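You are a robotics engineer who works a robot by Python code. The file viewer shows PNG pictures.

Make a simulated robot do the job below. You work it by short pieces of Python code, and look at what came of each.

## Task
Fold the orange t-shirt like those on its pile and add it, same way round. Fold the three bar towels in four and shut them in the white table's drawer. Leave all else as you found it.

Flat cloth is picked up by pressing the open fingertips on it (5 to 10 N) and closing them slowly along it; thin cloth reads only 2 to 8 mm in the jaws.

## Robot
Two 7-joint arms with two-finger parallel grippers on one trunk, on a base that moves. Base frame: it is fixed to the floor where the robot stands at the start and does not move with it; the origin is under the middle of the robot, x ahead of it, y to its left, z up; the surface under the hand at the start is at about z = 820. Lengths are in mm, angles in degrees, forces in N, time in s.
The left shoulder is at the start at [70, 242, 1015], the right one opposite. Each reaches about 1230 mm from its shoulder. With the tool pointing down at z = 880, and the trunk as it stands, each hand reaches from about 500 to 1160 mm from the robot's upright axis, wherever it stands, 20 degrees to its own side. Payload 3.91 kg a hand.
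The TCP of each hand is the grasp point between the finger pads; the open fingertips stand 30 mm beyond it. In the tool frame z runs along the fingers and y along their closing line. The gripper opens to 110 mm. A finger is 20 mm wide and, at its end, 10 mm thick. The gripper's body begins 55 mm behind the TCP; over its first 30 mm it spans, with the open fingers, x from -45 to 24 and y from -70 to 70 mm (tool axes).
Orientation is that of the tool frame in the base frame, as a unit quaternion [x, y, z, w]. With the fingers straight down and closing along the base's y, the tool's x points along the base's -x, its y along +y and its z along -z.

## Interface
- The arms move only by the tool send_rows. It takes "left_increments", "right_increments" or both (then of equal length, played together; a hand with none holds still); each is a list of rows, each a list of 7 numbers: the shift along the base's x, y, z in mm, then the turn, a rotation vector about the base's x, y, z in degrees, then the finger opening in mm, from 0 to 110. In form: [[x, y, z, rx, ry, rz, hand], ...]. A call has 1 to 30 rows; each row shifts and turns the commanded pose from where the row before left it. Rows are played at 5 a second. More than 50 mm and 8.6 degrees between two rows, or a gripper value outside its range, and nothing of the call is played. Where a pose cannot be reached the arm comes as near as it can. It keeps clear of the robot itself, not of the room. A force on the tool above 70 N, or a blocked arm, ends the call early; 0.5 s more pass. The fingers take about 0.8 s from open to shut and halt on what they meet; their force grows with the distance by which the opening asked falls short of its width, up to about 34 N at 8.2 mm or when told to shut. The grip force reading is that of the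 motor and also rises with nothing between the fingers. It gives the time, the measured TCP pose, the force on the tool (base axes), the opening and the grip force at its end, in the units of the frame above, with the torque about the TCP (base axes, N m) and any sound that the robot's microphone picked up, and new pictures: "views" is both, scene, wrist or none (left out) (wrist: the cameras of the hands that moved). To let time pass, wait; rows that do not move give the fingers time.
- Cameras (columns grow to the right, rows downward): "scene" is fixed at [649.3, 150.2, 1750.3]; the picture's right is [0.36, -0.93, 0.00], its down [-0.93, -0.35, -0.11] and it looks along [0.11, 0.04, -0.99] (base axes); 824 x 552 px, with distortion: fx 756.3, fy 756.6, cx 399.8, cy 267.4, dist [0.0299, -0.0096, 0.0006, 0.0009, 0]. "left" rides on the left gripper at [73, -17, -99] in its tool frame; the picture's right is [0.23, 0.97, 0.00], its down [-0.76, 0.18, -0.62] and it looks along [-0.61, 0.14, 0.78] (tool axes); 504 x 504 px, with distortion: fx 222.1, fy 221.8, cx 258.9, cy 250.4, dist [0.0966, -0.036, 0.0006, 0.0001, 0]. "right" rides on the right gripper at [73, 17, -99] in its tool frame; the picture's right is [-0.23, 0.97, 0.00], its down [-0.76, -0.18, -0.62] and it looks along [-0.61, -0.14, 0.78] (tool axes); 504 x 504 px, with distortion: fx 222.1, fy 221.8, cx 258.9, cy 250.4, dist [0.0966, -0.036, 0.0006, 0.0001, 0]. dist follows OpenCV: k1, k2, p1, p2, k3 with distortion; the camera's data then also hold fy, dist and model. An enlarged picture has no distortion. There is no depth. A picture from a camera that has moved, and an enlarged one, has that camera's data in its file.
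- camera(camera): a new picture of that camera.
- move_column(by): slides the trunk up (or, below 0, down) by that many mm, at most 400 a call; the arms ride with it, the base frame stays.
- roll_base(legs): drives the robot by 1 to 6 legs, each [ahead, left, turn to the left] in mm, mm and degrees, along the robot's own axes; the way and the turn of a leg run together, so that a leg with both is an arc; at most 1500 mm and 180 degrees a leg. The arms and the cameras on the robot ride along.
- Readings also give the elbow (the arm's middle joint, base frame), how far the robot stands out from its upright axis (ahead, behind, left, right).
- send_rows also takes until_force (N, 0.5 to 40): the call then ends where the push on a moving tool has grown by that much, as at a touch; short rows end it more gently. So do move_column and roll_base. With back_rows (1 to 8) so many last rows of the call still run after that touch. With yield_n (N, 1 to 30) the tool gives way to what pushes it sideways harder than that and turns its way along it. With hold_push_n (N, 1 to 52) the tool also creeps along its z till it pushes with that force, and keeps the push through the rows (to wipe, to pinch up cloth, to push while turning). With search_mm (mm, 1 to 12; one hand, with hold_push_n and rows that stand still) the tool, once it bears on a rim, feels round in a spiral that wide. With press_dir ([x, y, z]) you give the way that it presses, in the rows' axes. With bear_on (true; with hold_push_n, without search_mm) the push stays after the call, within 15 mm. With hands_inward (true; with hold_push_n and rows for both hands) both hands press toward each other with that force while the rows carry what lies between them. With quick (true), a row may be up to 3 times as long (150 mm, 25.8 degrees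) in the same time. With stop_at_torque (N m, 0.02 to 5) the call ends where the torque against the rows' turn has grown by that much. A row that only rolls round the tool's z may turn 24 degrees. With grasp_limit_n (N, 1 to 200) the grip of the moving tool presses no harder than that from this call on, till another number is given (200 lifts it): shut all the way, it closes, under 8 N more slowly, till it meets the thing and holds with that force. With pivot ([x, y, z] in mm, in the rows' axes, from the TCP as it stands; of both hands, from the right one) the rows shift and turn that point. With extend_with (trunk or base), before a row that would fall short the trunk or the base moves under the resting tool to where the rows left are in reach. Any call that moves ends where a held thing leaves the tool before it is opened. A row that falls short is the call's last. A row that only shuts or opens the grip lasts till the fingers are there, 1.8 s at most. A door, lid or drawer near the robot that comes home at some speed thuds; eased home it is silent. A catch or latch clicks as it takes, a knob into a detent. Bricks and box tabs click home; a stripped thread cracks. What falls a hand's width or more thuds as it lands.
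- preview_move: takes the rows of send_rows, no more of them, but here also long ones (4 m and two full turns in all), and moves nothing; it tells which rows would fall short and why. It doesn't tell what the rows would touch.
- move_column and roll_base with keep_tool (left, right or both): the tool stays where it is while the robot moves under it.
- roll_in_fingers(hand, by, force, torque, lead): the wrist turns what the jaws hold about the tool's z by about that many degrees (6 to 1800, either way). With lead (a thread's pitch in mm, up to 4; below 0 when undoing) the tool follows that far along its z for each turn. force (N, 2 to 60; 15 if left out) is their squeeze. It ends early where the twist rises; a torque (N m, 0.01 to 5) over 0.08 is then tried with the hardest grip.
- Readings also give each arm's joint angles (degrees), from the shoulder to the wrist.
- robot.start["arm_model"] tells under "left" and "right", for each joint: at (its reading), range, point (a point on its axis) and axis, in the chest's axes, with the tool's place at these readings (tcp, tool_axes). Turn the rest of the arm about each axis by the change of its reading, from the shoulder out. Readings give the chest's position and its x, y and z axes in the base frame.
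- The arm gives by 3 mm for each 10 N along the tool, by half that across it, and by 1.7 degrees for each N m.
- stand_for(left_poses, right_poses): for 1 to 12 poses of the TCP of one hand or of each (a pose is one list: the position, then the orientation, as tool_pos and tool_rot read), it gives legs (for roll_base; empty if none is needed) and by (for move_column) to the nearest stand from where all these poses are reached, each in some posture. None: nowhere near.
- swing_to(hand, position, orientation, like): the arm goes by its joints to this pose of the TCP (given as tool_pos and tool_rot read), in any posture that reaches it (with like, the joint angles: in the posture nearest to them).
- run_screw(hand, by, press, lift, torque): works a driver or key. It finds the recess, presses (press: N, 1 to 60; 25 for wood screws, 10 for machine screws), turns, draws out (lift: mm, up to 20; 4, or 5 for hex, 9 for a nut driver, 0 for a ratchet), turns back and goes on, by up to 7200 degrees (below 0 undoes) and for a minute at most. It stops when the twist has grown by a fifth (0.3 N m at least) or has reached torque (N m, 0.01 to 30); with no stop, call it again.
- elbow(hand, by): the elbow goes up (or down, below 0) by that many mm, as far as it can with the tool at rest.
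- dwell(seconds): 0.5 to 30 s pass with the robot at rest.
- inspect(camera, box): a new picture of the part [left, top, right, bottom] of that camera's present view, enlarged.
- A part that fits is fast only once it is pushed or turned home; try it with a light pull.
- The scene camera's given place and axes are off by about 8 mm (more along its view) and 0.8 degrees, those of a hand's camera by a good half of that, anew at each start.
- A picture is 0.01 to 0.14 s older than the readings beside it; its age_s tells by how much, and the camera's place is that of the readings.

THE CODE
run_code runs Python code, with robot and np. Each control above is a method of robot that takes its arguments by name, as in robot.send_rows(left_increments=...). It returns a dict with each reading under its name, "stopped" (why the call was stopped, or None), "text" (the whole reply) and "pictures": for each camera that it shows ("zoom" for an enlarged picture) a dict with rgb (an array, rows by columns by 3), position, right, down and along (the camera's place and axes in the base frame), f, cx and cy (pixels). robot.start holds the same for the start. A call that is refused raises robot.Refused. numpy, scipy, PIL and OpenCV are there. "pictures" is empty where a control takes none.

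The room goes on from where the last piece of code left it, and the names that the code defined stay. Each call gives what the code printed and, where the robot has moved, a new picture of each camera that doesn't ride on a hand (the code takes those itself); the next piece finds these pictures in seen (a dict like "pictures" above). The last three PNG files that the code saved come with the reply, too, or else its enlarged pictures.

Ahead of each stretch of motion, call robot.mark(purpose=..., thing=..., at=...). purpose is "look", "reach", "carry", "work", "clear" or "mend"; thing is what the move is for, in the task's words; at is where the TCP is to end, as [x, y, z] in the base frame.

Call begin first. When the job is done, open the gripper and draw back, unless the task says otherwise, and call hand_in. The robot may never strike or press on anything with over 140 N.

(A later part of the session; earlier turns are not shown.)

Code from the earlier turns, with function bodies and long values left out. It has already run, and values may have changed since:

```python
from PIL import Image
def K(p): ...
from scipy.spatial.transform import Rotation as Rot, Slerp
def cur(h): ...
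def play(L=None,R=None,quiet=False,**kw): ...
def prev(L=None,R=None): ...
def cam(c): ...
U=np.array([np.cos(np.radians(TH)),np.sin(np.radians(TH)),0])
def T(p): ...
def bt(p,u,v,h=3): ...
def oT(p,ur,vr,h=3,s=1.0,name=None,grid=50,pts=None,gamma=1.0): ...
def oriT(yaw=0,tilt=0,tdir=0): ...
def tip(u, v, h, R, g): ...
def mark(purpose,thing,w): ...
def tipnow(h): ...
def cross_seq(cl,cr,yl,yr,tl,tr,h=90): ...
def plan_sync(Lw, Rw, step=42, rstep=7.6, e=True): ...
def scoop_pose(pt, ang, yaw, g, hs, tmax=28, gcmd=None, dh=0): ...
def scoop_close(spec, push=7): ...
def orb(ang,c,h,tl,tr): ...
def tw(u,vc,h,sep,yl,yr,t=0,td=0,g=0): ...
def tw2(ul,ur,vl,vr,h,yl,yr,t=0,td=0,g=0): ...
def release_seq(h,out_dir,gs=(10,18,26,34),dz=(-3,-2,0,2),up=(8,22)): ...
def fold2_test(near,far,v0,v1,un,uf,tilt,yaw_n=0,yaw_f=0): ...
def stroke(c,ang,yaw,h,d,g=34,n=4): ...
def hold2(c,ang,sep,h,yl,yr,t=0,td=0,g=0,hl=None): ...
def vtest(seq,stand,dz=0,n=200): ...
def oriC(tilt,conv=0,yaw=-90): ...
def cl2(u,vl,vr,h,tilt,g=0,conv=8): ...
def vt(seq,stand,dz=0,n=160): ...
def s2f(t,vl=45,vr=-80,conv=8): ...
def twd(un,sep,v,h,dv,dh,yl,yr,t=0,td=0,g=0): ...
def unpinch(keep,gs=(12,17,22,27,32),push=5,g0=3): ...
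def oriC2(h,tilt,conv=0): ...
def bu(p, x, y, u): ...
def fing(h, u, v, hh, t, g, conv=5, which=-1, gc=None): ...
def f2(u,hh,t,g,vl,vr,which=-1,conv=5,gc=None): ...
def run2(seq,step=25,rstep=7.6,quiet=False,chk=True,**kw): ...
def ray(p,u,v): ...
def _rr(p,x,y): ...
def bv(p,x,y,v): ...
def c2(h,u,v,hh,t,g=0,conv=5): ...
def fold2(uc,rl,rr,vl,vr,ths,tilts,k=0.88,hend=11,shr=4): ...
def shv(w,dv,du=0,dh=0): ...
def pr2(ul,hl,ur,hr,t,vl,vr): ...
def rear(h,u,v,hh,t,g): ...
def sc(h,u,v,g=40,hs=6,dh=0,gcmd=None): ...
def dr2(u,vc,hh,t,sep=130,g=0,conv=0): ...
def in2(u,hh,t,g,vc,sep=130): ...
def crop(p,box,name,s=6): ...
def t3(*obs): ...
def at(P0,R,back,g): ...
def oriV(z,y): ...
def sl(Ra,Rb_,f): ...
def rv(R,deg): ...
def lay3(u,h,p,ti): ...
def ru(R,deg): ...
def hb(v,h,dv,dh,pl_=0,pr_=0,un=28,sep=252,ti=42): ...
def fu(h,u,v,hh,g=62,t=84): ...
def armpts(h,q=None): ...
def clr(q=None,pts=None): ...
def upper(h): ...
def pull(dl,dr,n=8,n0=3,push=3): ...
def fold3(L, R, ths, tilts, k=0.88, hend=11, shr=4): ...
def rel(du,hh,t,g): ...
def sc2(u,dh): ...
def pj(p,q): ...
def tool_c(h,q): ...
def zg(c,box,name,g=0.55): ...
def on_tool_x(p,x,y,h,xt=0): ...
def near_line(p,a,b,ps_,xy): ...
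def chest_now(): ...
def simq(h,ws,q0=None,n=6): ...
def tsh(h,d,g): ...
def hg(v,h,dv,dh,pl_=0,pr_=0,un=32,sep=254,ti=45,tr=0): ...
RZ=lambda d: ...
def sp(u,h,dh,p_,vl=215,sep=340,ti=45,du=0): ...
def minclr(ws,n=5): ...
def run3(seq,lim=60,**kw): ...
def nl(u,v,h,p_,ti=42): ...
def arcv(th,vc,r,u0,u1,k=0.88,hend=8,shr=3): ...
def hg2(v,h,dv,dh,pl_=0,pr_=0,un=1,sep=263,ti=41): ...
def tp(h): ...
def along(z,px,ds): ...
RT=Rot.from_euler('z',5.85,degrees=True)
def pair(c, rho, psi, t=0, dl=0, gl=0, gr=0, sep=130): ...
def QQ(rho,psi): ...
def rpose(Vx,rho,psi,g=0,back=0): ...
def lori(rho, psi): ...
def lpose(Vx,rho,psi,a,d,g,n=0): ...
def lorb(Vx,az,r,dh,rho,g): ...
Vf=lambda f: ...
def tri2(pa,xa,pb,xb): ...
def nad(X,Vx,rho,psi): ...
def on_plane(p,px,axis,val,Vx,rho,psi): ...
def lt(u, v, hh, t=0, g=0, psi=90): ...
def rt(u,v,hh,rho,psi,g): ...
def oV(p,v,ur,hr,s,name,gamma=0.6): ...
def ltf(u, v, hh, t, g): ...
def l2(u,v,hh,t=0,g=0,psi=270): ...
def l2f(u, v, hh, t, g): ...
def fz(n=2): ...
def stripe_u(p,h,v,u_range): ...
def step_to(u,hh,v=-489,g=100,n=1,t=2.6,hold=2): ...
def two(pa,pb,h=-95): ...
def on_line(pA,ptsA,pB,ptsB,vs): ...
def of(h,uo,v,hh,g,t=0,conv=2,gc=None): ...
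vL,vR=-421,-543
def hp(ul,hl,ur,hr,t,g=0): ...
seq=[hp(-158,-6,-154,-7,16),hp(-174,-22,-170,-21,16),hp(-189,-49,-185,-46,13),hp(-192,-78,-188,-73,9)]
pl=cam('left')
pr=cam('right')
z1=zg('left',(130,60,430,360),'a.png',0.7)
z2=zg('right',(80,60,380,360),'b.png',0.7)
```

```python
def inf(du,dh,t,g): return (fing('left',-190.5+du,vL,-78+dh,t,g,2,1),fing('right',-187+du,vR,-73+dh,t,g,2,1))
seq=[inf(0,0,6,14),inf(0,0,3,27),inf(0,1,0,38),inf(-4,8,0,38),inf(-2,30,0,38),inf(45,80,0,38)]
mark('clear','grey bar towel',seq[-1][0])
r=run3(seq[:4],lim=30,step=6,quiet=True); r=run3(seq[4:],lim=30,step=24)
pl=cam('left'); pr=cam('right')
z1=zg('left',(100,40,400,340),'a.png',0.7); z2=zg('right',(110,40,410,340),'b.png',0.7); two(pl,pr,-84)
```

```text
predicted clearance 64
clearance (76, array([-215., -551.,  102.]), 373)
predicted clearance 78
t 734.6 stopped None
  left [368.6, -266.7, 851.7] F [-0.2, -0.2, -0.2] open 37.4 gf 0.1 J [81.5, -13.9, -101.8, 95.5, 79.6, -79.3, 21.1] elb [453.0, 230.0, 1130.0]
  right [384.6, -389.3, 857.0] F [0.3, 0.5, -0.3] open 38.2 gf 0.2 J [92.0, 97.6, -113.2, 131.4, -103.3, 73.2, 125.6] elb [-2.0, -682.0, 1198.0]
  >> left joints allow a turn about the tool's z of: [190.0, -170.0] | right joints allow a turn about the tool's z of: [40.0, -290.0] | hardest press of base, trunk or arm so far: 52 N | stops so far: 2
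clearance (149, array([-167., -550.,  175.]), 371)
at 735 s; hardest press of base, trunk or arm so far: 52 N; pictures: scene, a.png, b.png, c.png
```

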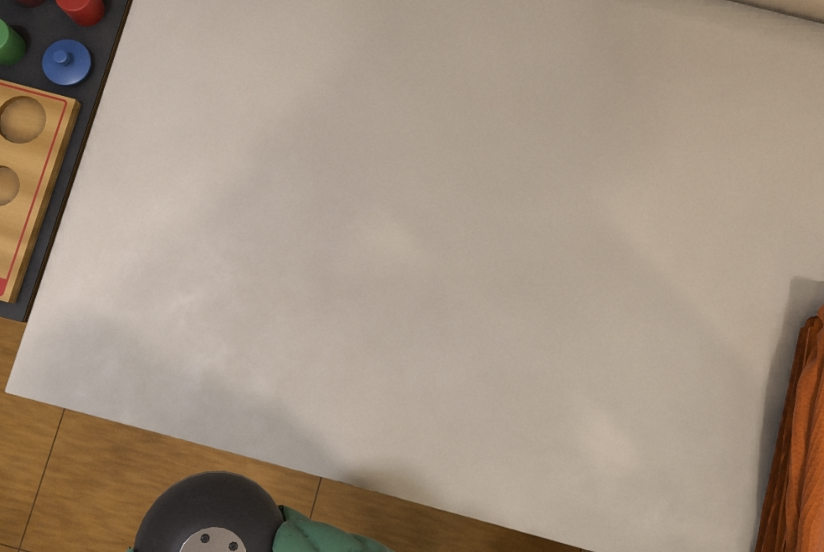

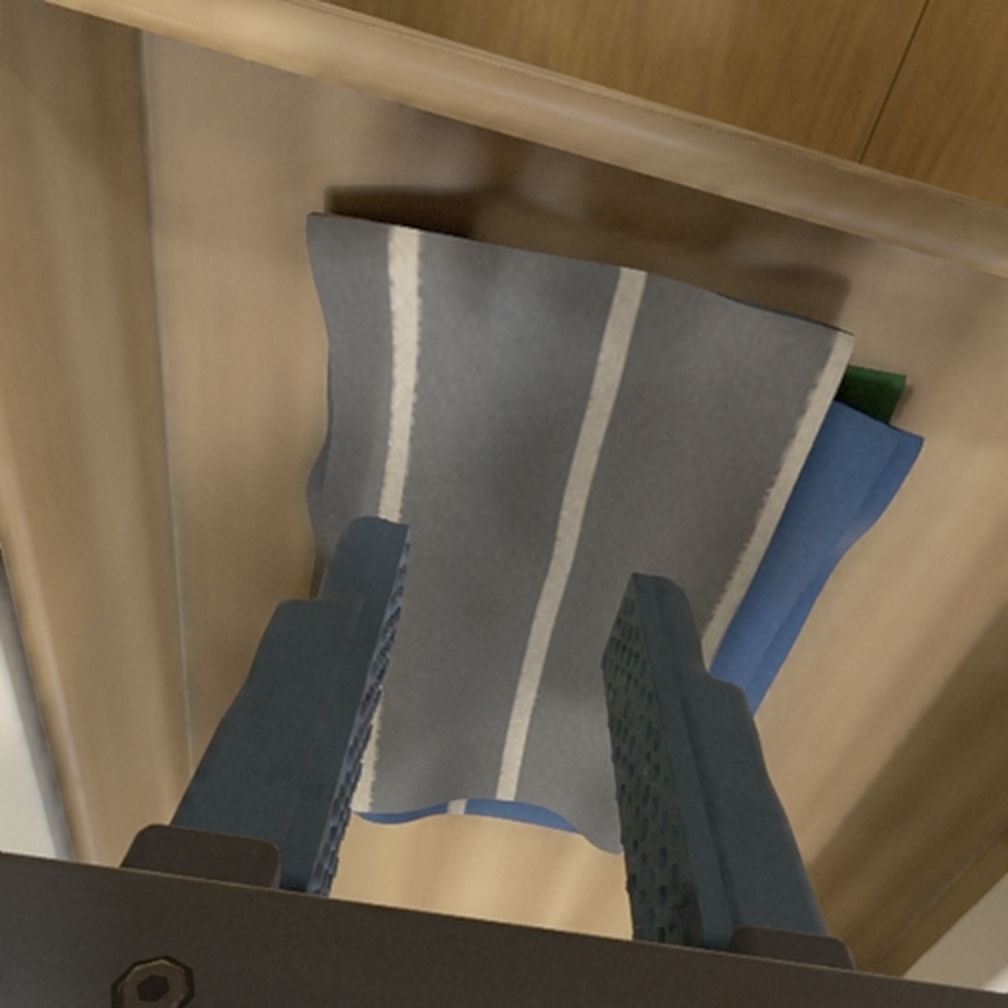

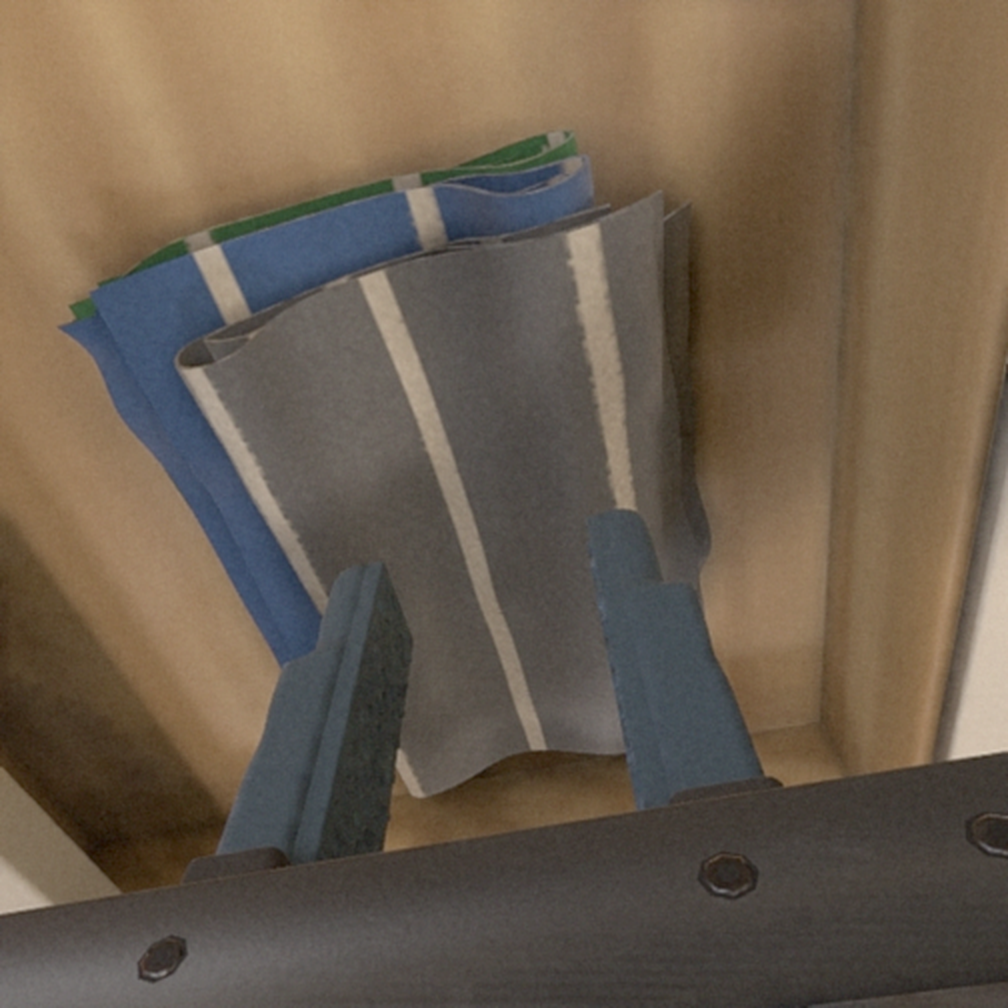

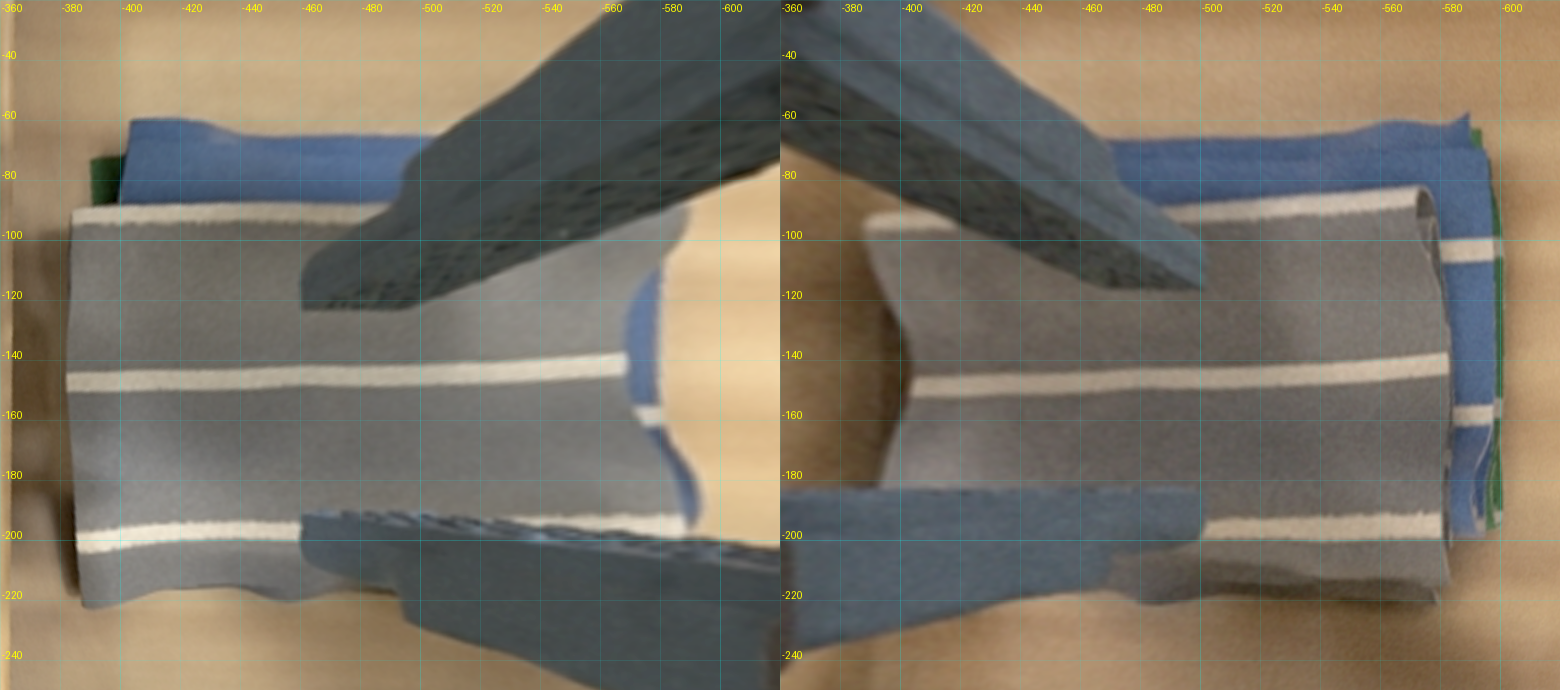

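```python
def lb(u,v,hh,t,g): return tip(u,v,hh,RT*Rot.from_euler('x',-t,degrees=True)*RT.inv()*oriC2('left',0,0),g)
Ls=[lb(-145,-385,55,6,44),lb(-115,-300,110,15,54),lb(-85,-220,140,23,64),lb(-75,-190,145,25,70)]
for nm,Rs in(('x right',[c2('right',-215,-560,35,18,26,0),c2('right',-290,-570,25,42,12,0),c2('right',-330,-566,-15,58,0,0),c2('right',-325,-563,-54,65,0,0)]),
             ('x up',[rt(-215,-565,35,16,25,26),rt(-290,-580,25,40,55,12),rt(-330,-572,-15,57,80,0),rt(-325,-563,-54,65,90,0)])):
    push=[(w[0]+d*U,w[1],0) for w in Rs[-1:] for d in(110,220,335)]
    print(nm); simq('right',Rs+push)
    a,b=plan_sync(Ls+[Ls[-1]]*3,Rs+push,step=36,rstep=7.6); print(len(a)); _=prev(a,b)
simq('left',Ls)
print(robot.start['arm_model']['right']['range'])
print('front, left cam',np.round(bt(pl,*[x for x in (0,0)],h=-28)) if False else '')
oT(pr,(-360,-200),(-700,-400),-28,2.5,'a.png',gamma=0.7,grid=20); Image.fromarray((255*(np.asarray(pr['rgb'])/255.)**0.7).astype(np.uint8)).resize((1008,1008),Image.LANCZOS).save('b.png')
```

```text
x right
   [  92.  113. -114.  141. -119.   62.  124.] err 0.0 elb [-718. -776.  365.] wr [-283. -560.  244.] 166
   [  85.  132. -123.  144. -141.   27.  123.] err 9.9 elb [-876. -689.  397.] wr [-436. -583.  184.] 142
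   [  97.  147. -139.  141. -155.   11.  115.] err 0.0 elb [-972. -579.  308.] wr [-517. -566.  101.] 141
   [ 101.  147. -146.  135. -164.    2.  120.] err 8.2 elb [-966. -576.  272.] wr [-521. -572.   43.] 121
   [ 120.  147. -147.  134. -137.   19.   92.] err 12.4 elb [-907. -574.  141.] wr [-414. -576.   51.] 28
   [ 138.  147. -147.  128. -122.   37.   78.] err 43.7 elb [-811. -573.   38.] wr [-313. -610.   73.] 21
   [ 154.  147. -147.  120. -112.   51.   69.] err 95.1 elb [-704. -573.  -23.] wr [-226. -659.   97.] 43
21
PREVIEW right hand would fall short: row 6, 7, 14, 15, 16, 17, 18, 19, 20, 21 (row 6: joint 4 at its end (1 is at the shoulder); short by 20.0 mm and 5.0 degrees; another posture of the arm reaches the last pose; with extend_with the robot looks for a place from which the rows are in reach)
x up
   [  89.  103. -112.  142. -124.   81.  109.] err 0.0 elb [-629. -799.  374.] wr [-241. -510.  247.] 168
   [  71.  120. -115.  144. -164.   43.   91.] err 52.4 elb [-771. -751.  450.] wr [-396. -563.  177.] 119
   [  98.  147. -139.  143. -164.   21.   40.] err 12.4 elb [-970. -579.  297.] wr [-505. -553.  113.] 138
   [ 101.  147. -146.  135. -164.    2.   30.] err 8.2 elb [-966. -576.  272.] wr [-521. -572.   43.] 121
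   [ 120.  147. -147.  134. -137.   19.    2.] err 12.4 elb [-907. -574.  141.] wr [-414. -576.   51.] 28
   [ 138.  147. -147.  128. -122.   37.  -12.] err 43.6 elb [-811. -573.   38.] wr [-313. -610.   73.] 21
   [ 154.  147. -147.  120. -112.   51.  -21.] err 95.1 elb [-704. -573.  -23.] wr [-226. -659.   97.] 43
27
PREVIEW right hand would fall short: row 7, 8, 9, 10, 11, 12, 13, 14 (row 7: joint 4 at its end (1 is at the shoulder); short by 12.0 mm and 5.0 degrees; another posture of the arm reaches the last pose; with extend_with the robot looks for a place from which the rows are in reach)
   [ 83.  -7. -98. 102.  80. -79.  20.] err 0.0 elb [-12. 117. 328.] wr [-145. -362.  274.] 
   [ 84.   6. -93. 114.  79. -74.  18.] err 0.0 elb [ -1. 244. 341.] wr [-115. -243.  322.] 
   [ 83.  19. -90. 121.  79. -69.  13.] err 0.0 elb [-20. 362. 337.] wr [ -85. -134.  342.] 
   [ 83.  23. -89. 123.  79. -67.  10.] err 0.0 elb [-32. 402. 335.] wr [-75. -97. 344.] 
[[-66.0, 170.0], [-23.0, 147.0], [-147.0, 147.0], [2.0, 144.0], [-164.0, 164.0], [-115.0, 115.0], [-172.0, 172.0]]
front, left cam
at 735 s; hardest press of base, trunk or arm so far: 52 N; pictures: scene, a.png, b.png
```

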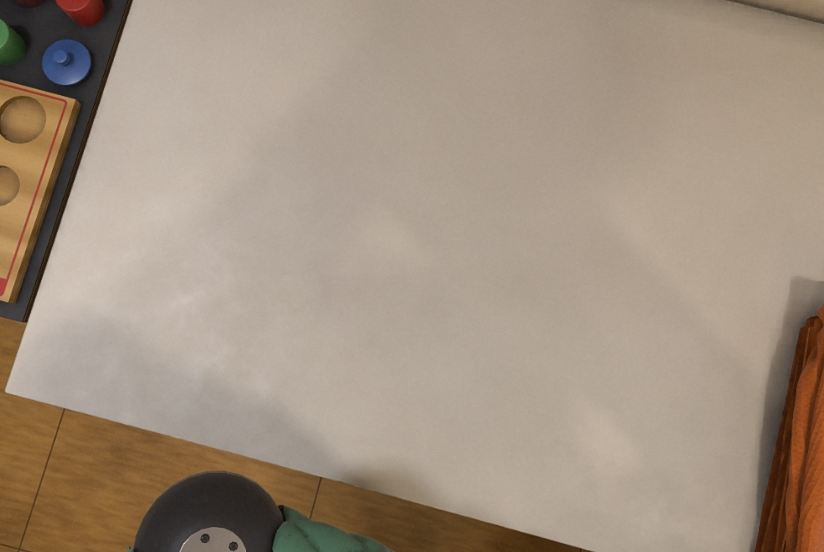

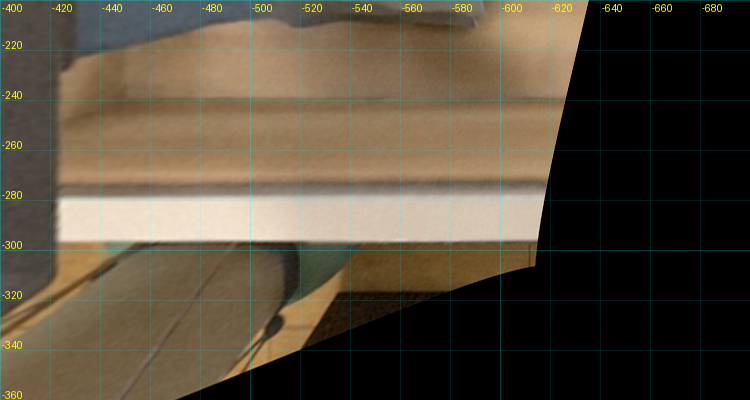

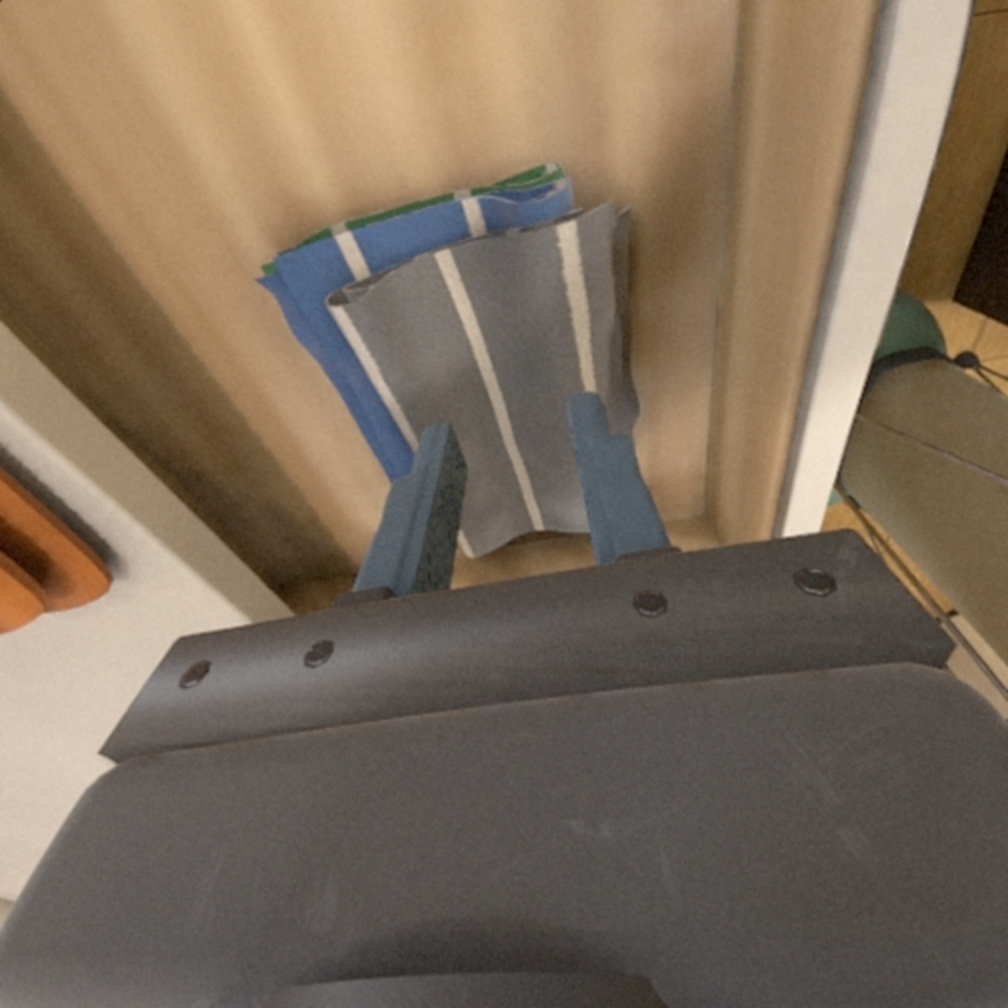

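```python
vp=-605
Rs=[c2('right',-225,-575,22,6,24,0),c2('right',-285,-597,16,13,10,0),c2('right',-318,vp,-8,18,0,0),c2('right',-315,vp,-50,20,0,0)]
def pp(u,t): return fing('right',u,vp,-50,t,0,0,-1,0)
push=[c2('right',u,vp,-52,t,0,0) for u,t in((-300,21),(-230,32),(-150,45),(-80,55),(-40,58),(10,58))]
simq('right',Rs+push)
a,b=plan_sync(Ls+[Ls[-1]]*6,Rs+push,step=36,rstep=7.6); print(len(a)); _=prev(a,b)
```

```text
[  91.  109. -112.  137. -110.   71.  121.] err 0.0 elb [-683. -787.  370.] wr [-248. -575.  241.] 160
   [  90.  121. -114.  141. -115.   63.  114.] err 0.0 elb [-791. -744.  373.] wr [-335. -597.  230.] 152
   [  89.  128. -119.  141. -121.   54.  110.] err 0.0 elb [-843. -713.  374.] wr [-386. -605.  201.] 135
   [  91.  126. -127.  139. -127.   50.  113.] err 0.0 elb [-835. -718.  358.] wr [-390. -605.  157.] 96
   [  93.  125. -127.  138. -128.   49.  114.] err 0.0 elb [-823. -725.  351.] wr [-379. -605.  153.] 88
   [ 101.  123. -133.  135. -136.   42.  119.] err 0.0 elb [-797. -735.  310.] wr [-347. -605.  135.] 63
   [ 106.  116. -140.  131. -154.   31.  137.] err 0.0 elb [-739. -760.  300.] wr [-306. -605.  104.] 39
   [ 114.  111. -147.  125. -164.   25.  148.] err 12.1 elb [-685. -776.  288.] wr [-257. -615.   86.] 27
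   [ 113.  105. -147.  122. -164.   23.  153.] err 24.3 elb [-634. -792.  311.] wr [-218. -624.   90.] 30
   [ 113.   96. -147.  118. -164.   23.  160.] err 29.4 elb [-557. -805.  345.] wr [-163. -623.   96.] 35
20
PREVIEW right hand would fall short: row 16, 17, 18, 19 (row 16: joint 3, 5 at its end (1 is at the shoulder); short by 17.0 mm and 3.0 degrees; another posture of the arm reaches the last pose; with extend_with the robot looks for a place from which the rows are in reach)
at 735 s; hardest press of base, trunk or arm so far: 52 N; pictures: scene
```

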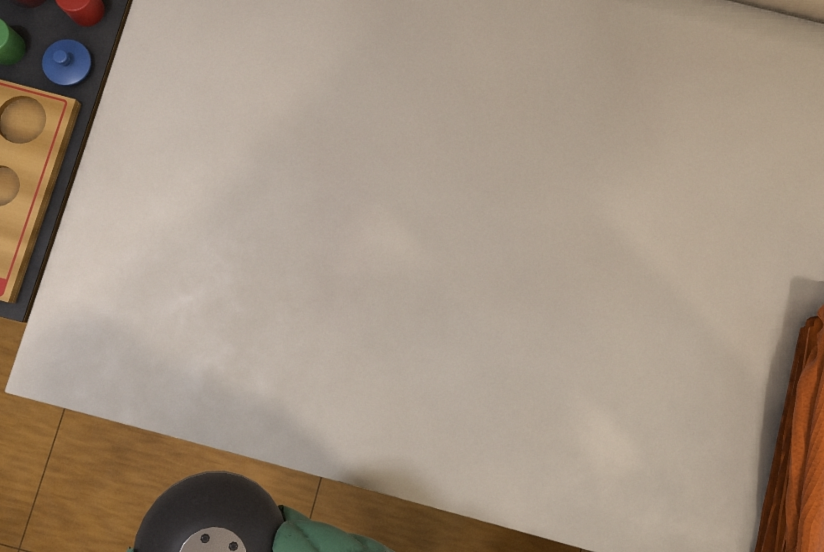

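```python
def pq(u,v,hh,t,tdir,yaw=90,g=0): return tip(u,v,hh,oriT(yaw,t,tdir),g)
def gpts(w):
    pts=[]
    for z in np.linspace(-55,30,18):
        th=11 if z>8 else 18
        pts+=[(x,y,z) for x in(-10,10) for y in(-th-w[2]/2,th+w[2]/2)]
    pts+=[(x,y,z) for x in(-45,-10,24) for y in(-70,0,70) for z in(-55,-85,-120)]
    pts+=[(x,y,z) for x in(55,100) for y in(-5,40) for z in(-85,-125)]
    return np.array([T(w[0]+w[1].apply(p)) for p in pts])
def dbox(X,lo,hi): return np.linalg.norm(np.maximum(0,np.maximum(np.array(lo)-X,X-np.array(hi))),axis=1).min()
vp=-590
for tdir,t,yaw in((25,52,100),(35,55,110),(45,60,120),(35,55,150)):
    Rs=[pq(-225,-572,22,6,0,90,24),pq(-285,-592,16,14,tdir,90+(yaw-90)*.2,10),pq(-322,vp,-8,21,tdir,90+(yaw-90)*.4),pq(-320,vp,-50,24,tdir,90+(yaw-90)*.5)]
    push=[pq(u,vp,-52,24+(t-24)*f,tdir,90+(yaw-90)*(.5+.5*f)) for u,f in((-300,.03),(-230,.3),(-150,.65),(-80,.95),(-40,1),(8,1))]
    X=gpts(push[-1]); print(tdir,t,yaw,'table',round(dbox(X,(2,-818,-25),(700,398,0))),'pile',round(dbox(X,(18,-800,0),(380,-500,80))),'handle',round(dbox(X,(-30,-680,-95),(7,-440,-80))))
    simq('right',Rs+push)
    a,b=plan_sync(Ls+[Ls[-1]]*6,Rs+push,step=36,rstep=7.6); _=prev(a,b)
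```

```text
25 52 100 table 0 pile 19 handle 18
   [  91.  109. -112.  137. -110.   71.  122.] err 0.0 elb [-681. -787.  370.] wr [-248. -572.  241.] 160
   [  90.  122. -114.  139. -107.   61.  107.] err 0.0 elb [-796. -742.  371.] wr [-333. -615.  229.] 151
   [  90.  129. -119.  139. -108.   51.   98.] err 0.0 elb [-856. -704.  371.] wr [-394. -623.  197.] 135
   [  91.  128. -126.  136. -112.   44.   96.] err 0.0 elb [-850. -707.  358.] wr [-401. -628.  151.] 96
   [  93.  126. -127.  135. -112.   44.   97.] err 0.0 elb [-833. -718.  350.] wr [-384. -629.  148.] 85
   [  98.  121. -130.  131. -110.   37.   96.] err 0.0 elb [-786. -743.  328.] wr [-337. -640.  134.] 62
   [ 103.  114. -135.  126. -106.   26.   94.] err 0.0 elb [-726. -768.  315.] wr [-284. -653.  111.] 44
   [ 100.  105. -135.  120. -102.   11.   93.] err 0.0 elb [-644. -794.  342.] wr [-234. -662.   88.] 27
   [  99.   99. -135.  117. -103.    7.   97.] err 0.0 elb [-597. -802.  351.] wr [-197. -663.   83.] 24
   [  99.   94. -135.  113. -106.    6.  104.] err 0.0 elb [-541. -806.  360.] wr [-149. -663.   83.] 24
PREVIEW every row is in reach
35 55 110 table 0 pile 14 handle 17
   [  91.  109. -112.  137. -110.   71.  122.] err 0.0 elb [-681. -787.  370.] wr [-248. -572.  241.] 160
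   [  90.  122. -114.  138. -104.   61.  103.] err 0.0 elb [-793. -743.  371.] wr [-329. -623.  229.] 151
   [  90.  129. -118.  138. -103.   52.   90.] err 0.0 elb [-851. -708.  371.] wr [-387. -635.  197.] 133
   [  91.  127. -125.  135. -104.   45.   86.] err 0.0 elb [-843. -712.  359.] wr [-393. -641.  151.] 93
   [  93.  125. -126.  134. -104.   45.   87.] err 0.0 elb [-826. -723.  352.] wr [-376. -643.  147.] 83
   [  98.  120. -129.  129.  -97.   38.   81.] err 0.0 elb [-780. -747.  331.] wr [-329. -659.  132.] 60
   [ 105.  114. -135.  122.  -85.   28.   68.] err 0.0 elb [-724. -768.  309.] wr [-276. -678.  106.] 40
   [ 104.  105. -138.  116.  -54.   16.   39.] err 0.0 elb [-645. -793.  331.] wr [-225. -691.   79.] 20
   [ 100.   99. -136.  113.  -34.   13.   23.] err 0.0 elb [-590. -803.  351.] wr [-188. -693.   74.] 17
   [  99.   93. -135.  109.  -24.   12.   16.] err 0.0 elb [-534. -806.  361.] wr [-140. -693.   74.] 17
PREVIEW every row is in reach
45 60 120 table 0 pile 11 handle 17
   [  91.  109. -112.  137. -110.   71.  122.] err 0.0 elb [-681. -787.  370.] wr [-248. -572.  241.] 160
   [  90.  121. -113.  137. -101.   63.  100.] err 0.0 elb [-789. -745.  371.] wr [-323. -630.  229.] 150
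   [  90.  128. -118.  136.  -98.   54.   84.] err 0.0 elb [-843. -713.  369.] wr [-378. -646.  197.] 130
   [  92.  126. -124.  133.  -98.   48.   78.] err 0.0 elb [-834. -718.  358.] wr [-383. -653.  151.] 90
   [  93.  124. -125.  132.  -97.   47.   78.] err 0.0 elb [-817. -728.  352.] wr [-366. -656.  147.] 80
   [  99.  120. -129.  126.  -87.   42.   67.] err 0.0 elb [-774. -748.  324.] wr [-319. -679.  129.] 57
   [ 108.  114. -137.  119.  -67.   34.   47.] err 0.0 elb [-718. -768.  299.] wr [-265. -705.   97.] 34
   [ 103.  103. -139.  111.  -25.   25.    7.] err 0.0 elb [-623. -798.  339.] wr [-212. -722.   64.] 9
   [  97.   96. -135.  108.  -10.   24.   -6.] err 0.0 elb [-569. -805.  356.] wr [-175. -725.   58.] 4
   [  97.   91. -135.  104.   -3.   24.   -9.] err 0.0 elb [-515. -806.  363.] wr [-127. -725.   58.] 4
PREVIEW every row is in reach
35 55 150 table 0 pile 14 handle 16
   [  91.  109. -112.  137. -110.   71.  122.] err 0.0 elb [-681. -787.  370.] wr [-248. -572.  241.] 160
   [  89.  121. -113.  138. -104.   61.   95.] err 0.0 elb [-792. -744.  375.] wr [-329. -623.  229.] 151
   [  88.  128. -118.  138. -103.   51.   75.] err 0.0 elb [-847. -711.  380.] wr [-387. -635.  197.] 133
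   [  89.  127. -124.  135. -104.   44.   67.] err 0.0 elb [-836. -718.  371.] wr [-393. -641.  151.] 93
   [  90.  124. -125.  134. -104.   43.   67.] err 0.0 elb [-819. -728.  365.] wr [-376. -643.  147.] 83
   [  95.  119. -127.  129.  -97.   36.   56.] err 0.0 elb [-772. -752.  346.] wr [-329. -659.  132.] 60
   [ 102.  113. -134.  122.  -84.   27.   35.] err 0.0 elb [-718. -772.  321.] wr [-276. -678.  106.] 40
   [ 104.  105. -139.  116.  -54.   16.    1.] err 0.0 elb [-645. -793.  331.] wr [-225. -691.   79.] 20
   [ 100.   99. -136.  113.  -34.   13.  -17.] err 0.0 elb [-590. -803.  350.] wr [-188. -693.   74.] 17
   [  99.   93. -135.  109.  -24.   12.  -24.] err 0.0 elb [-534. -806.  361.] wr [-140. -693.   74.] 17
PREVIEW every row is in reach
at 735 s; hardest press of base, trunk or arm so far: 52 N; pictures: scene
```

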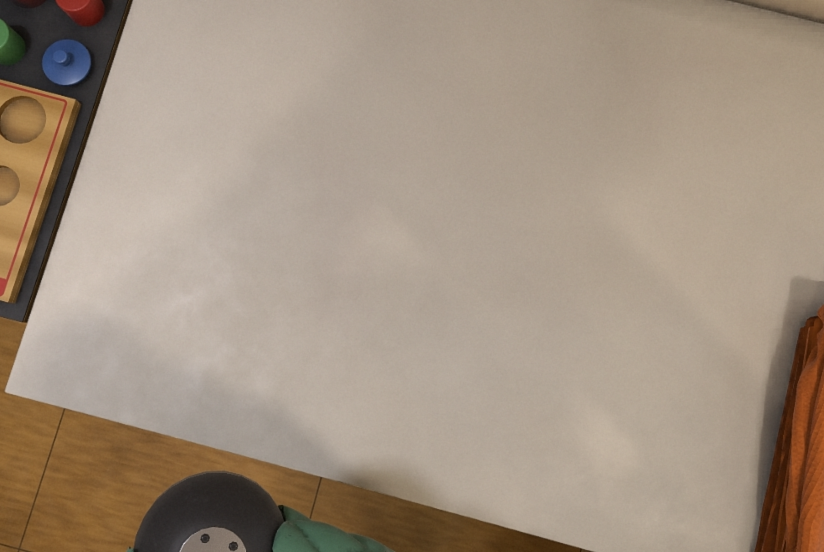

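```python
vp=-575; TD=12
def onbar(ub,t):   # shut fingers, the front face bearing on the bar (centre ub,-87.5) 12 mm above the tips
    c,s=np.cos(np.radians(t)),np.sin(np.radians(t)); return pq(ub-17*c+12*s,vp,-87.5-17*s-12*c,t,TD)
Rs=[pq(-225,-578,22,5,TD,90,24),pq(-292,-612,14,11,TD,90,10),pq(-345,-610,-20,16,TD),pq(-360,-585,-75,19,TD),onbar(-342,20)]
push=[onbar(ub,t) for ub,t in((-325,21),(-250,27),(-150,34),(-55,39),(-18,39))]
X=gpts(onbar(-23,39)); print('table',round(dbox(X,(2,-818,-25),(700,398,0))),'pile',round(dbox(X,(18,-800,0),(380,-500,80))),'panel',round(dbox(X,(7,-783,-150),(25,-345,-28))))
a,b=plan_sync(Ls+[Ls[-1]],Rs,step=32,rstep=7.6)
print('way in: panel',min(round(dbox(gpts(w),(-298,-783,-150),(-270,-345,-28))) for w in b),'bar',min(round(dbox(gpts(w),(-338,-680,-94),(-298,-440,-81))) for w in b))
simq('right',Rs+push)
a,b=plan_sync(Ls+[Ls[-1]]*6,Rs+push,step=36,rstep=7.6); _=prev(a,b)
```

```text
table 27 pile 43 panel 27
way in: panel 31 bar 7
   [  91.  109. -112.  136. -108.   72.  120.] err 0.0 elb [-682. -787.  369.] wr [-244. -582.  241.] 160
   [  90.  122. -113.  138. -110.   64.  109.] err 0.0 elb [-797. -741.  373.] wr [-333. -621.  230.] 151
   [  89.  130. -120.  139. -115.   54.  104.] err 0.0 elb [-863. -699.  376.] wr [-404. -623.  191.] 134
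   [  92.  131. -131.  139. -125.   47.  107.] err 0.0 elb [-871. -691.  352.] wr [-430. -600.  133.] 101
   [  94.  129. -137.  137. -130.   44.  111.] err 0.0 elb [-853. -704.  340.] wr [-428. -591.  102.] 78
   [  91.  125. -135.  137. -132.   41.  115.] err 0.0 elb [-823. -725.  356.] wr [-414. -591.  101.] 66
   [  93.  116. -136.  133. -136.   35.  125.] err 0.0 elb [-751. -762.  351.] wr [-357. -596.   90.] 21
   [  93.  104. -136.  127. -145.   28.  141.] err 0.0 elb [-645. -795.  354.] wr [-278. -601.   75.] 4
   [  94.   94. -135.  120. -153.   23.  156.] err 0.0 elb [-545. -806.  360.] wr [-196. -604.   63.] -5
   [  94.   90. -135.  117. -151.   23.  157.] err 0.0 elb [-506. -805.  363.] wr [-159. -604.   63.] -5
PREVIEW every row is in reach
at 735 s; hardest press of base, trunk or arm so far: 52 N; pictures: scene
```

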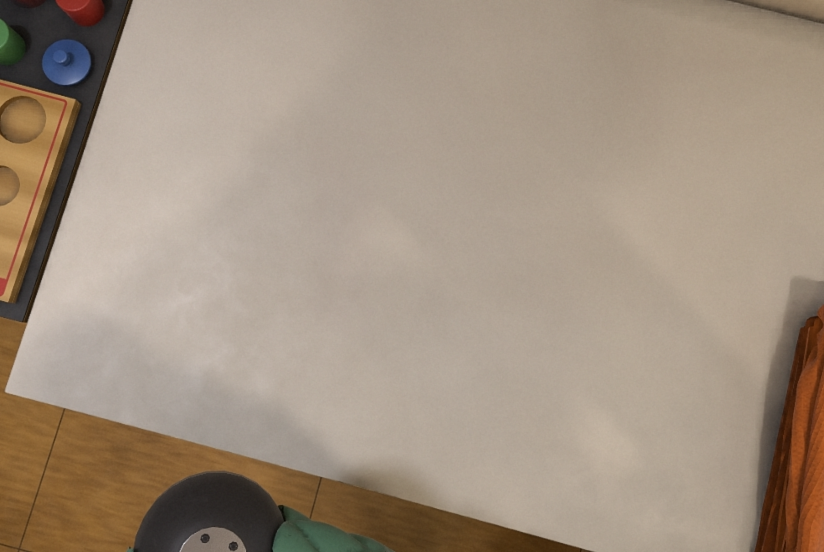

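```python
TD=18
def onbar(ub,t):
    c,s=np.cos(np.radians(t)),np.sin(np.radians(t)); return pq(ub-17*c+12*s,vp,-87.5-17*s-12*c,t,TD,94)
Rs=[pq(-225,-578,22,5,TD,90,24),pq(-292,-612,14,11,TD,91,10),pq(-346,-610,-20,16,TD,92),pq(-362,-585,-75,19,TD,94),onbar(-345,20)]
Ls=[lb(-145,-385,55,6,44),lb(-120,-310,105,14,54),lb(-95,-245,135,21,62),lb(-80,-200,145,24,68),lb(-75,-190,145,25,70)]
mark('reach',"the white table's drawer",Rs[-1])
r=run3(list(zip(Ls,Rs)),lim=50,step=30)
pl=cam('left'); pr=cam('right')
Image.fromarray(np.hstack([(255*(np.asarray(x['rgb'])/255.)**0.7).astype(np.uint8) for x in (pl,pr)])).resize((1512,756),Image.LANCZOS).save('a.png')
z2=zg('right',(140,110,380,350),'b.png',0.7); print(tipnow('right'))
```

```text
predicted clearance 79
t 737.8 stopped None
  left [432.9, -15.8, 993.0] F [-0.3, 0.0, -0.2] open 68.6 gf 0.1 J [83.7, 22.6, -89.2, 122.9, 79.2, -67.1, 11.1] elb [419.0, 568.0, 1157.0]
  right [184.0, -443.7, 744.2] F [0.3, 0.4, -0.2] open 0.0 gf 27.0 J [95.0, 130.6, -136.2, 136.4, -124.9, 44.8, 101.1] elb [-304.0, -599.0, 1157.0]
  >> left joints allow a turn about the tool's z of: [180.0, -180.0] | right joints allow a turn about the tool's z of: [80.0, -330.0] | hardest press of base, trunk or arm so far: 52 N | stops so far: 2
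clearance (84, array([-415., -593.,   52.]), 333)
[-356.4 -574.3 -104. ]
at 738 s; hardest press of base, trunk or arm so far: 52 N; pictures: scene, a.png, b.png
```

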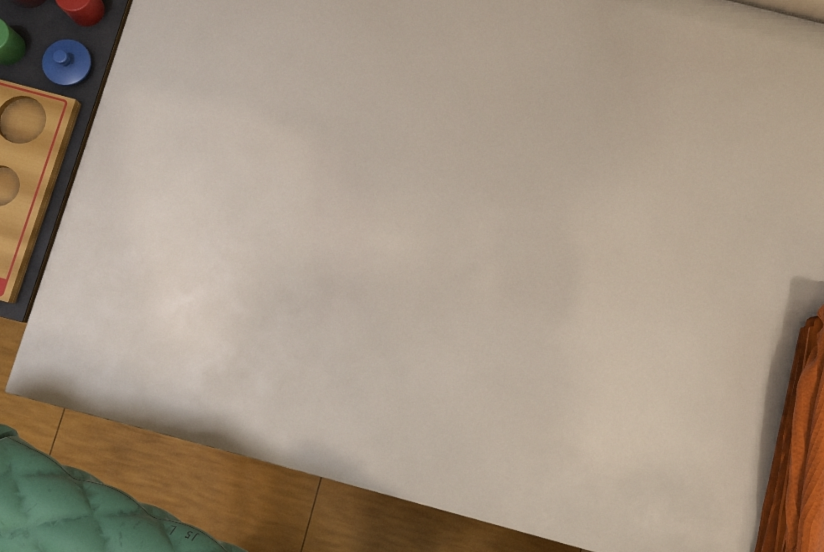

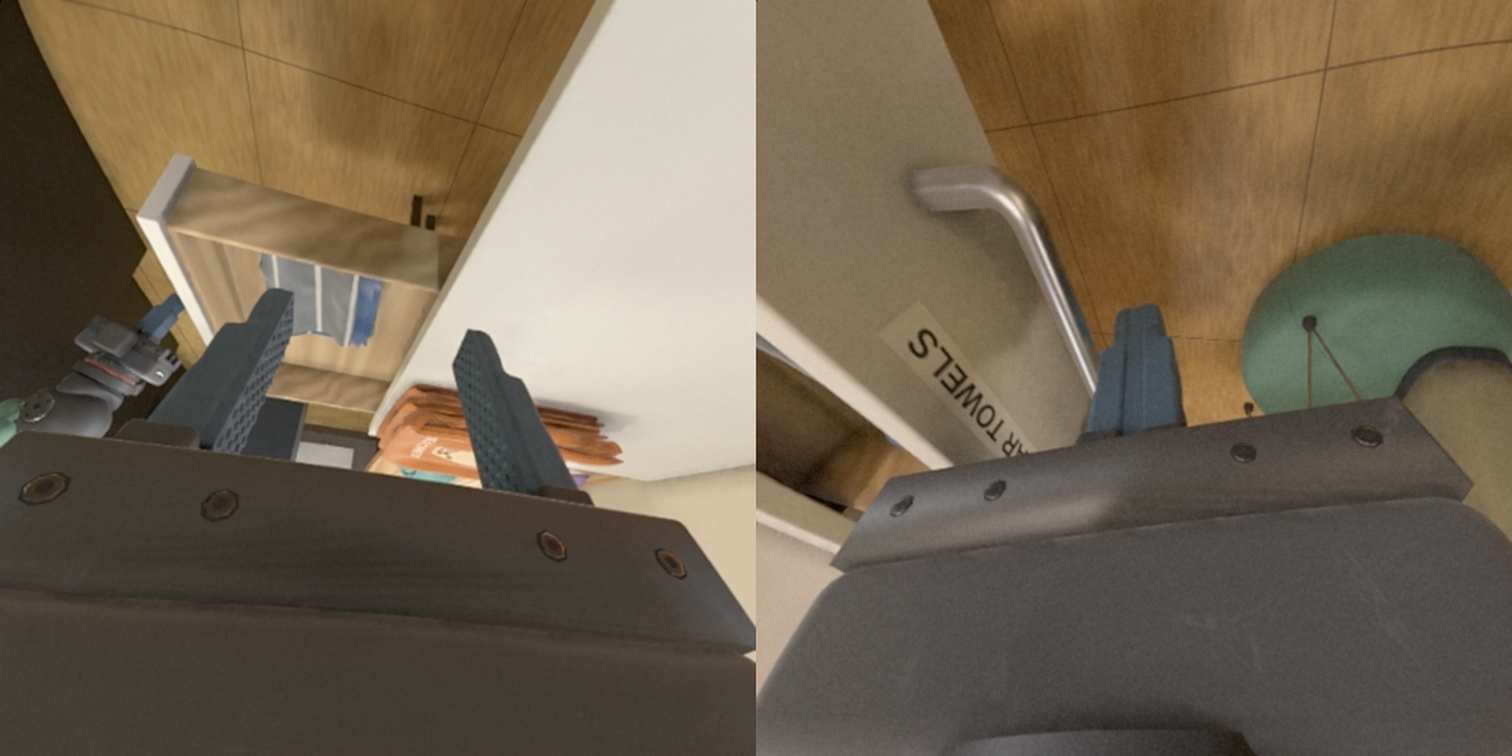

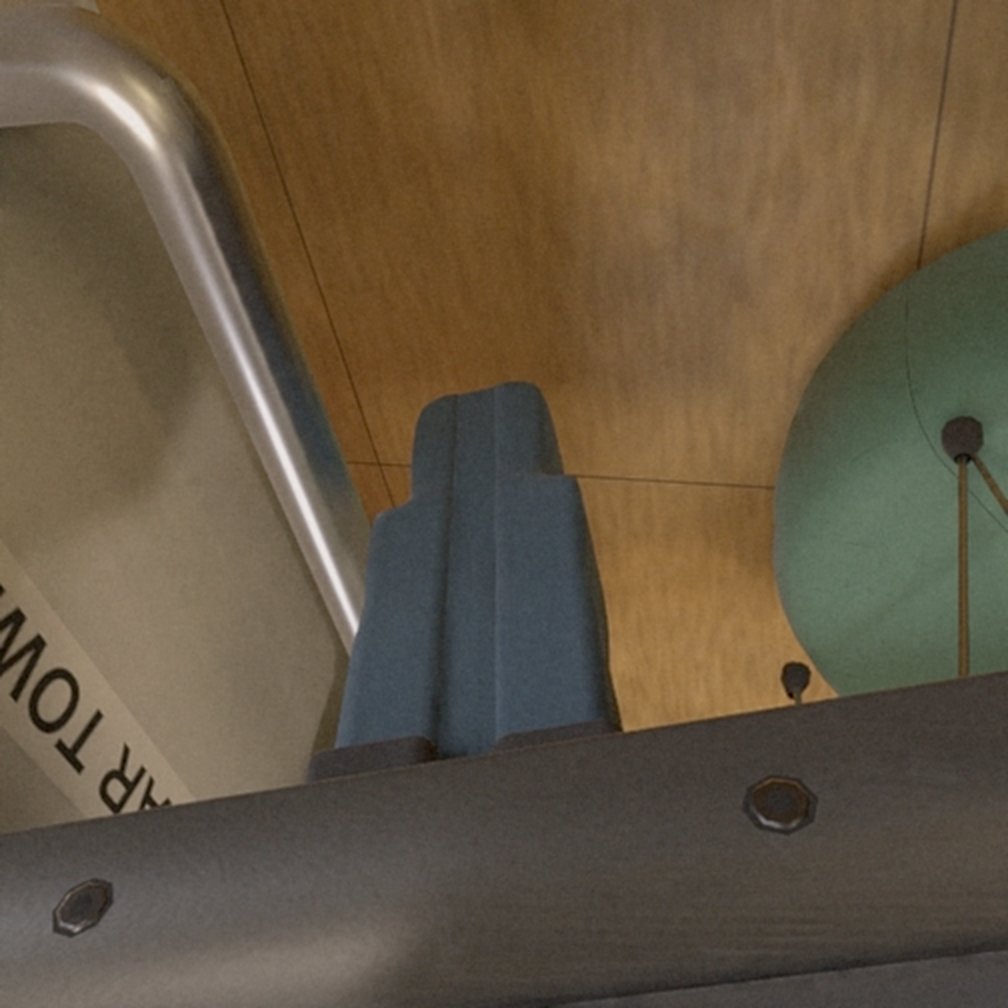

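```python
push=[onbar(ub,t) for ub,t in((-328,21),(-250,27),(-150,34),(-48,39))]
mark('work',"the white table's drawer",onbar(-23,39))
a,b=plan_sync([cur('left')]*len(push),push,step=20,rstep=7.6); _=prev(None,b); assert 'every row' in _['text']
r=play(None,b)
pl=cam('left'); pr=cam('right')
Image.fromarray(np.hstack([(255*(np.asarray(x['rgb'])/255.)**0.7).astype(np.uint8) for x in (pl,pr)])).resize((1512,756),Image.LANCZOS).save('a.png')
z1=zg('left',(200,110,360,300),'b.png',0.7); print(tipnow('right'))
```

```text
PREVIEW every row is in reach
t 741.5 stopped None
  right [476.0, -417.0, 734.4] F [-2.6, 1.9, -3.8] open 0.0 gf 26.2 J [87.4, 93.8, -129.0, 118.7, -144.2, 18.6, 144.9] elb [26.0, -680.0, 1191.0]
  >> right joints allow a turn about the tool's z of: [30.0, -320.0] | hardest press of base, trunk or arm so far: 52 N | stops so far: 2
[ -54.9 -574.9 -108.9]
at 742 s; hardest press of base, trunk or arm so far: 52 N; pictures: scene, a.png, b.png
```

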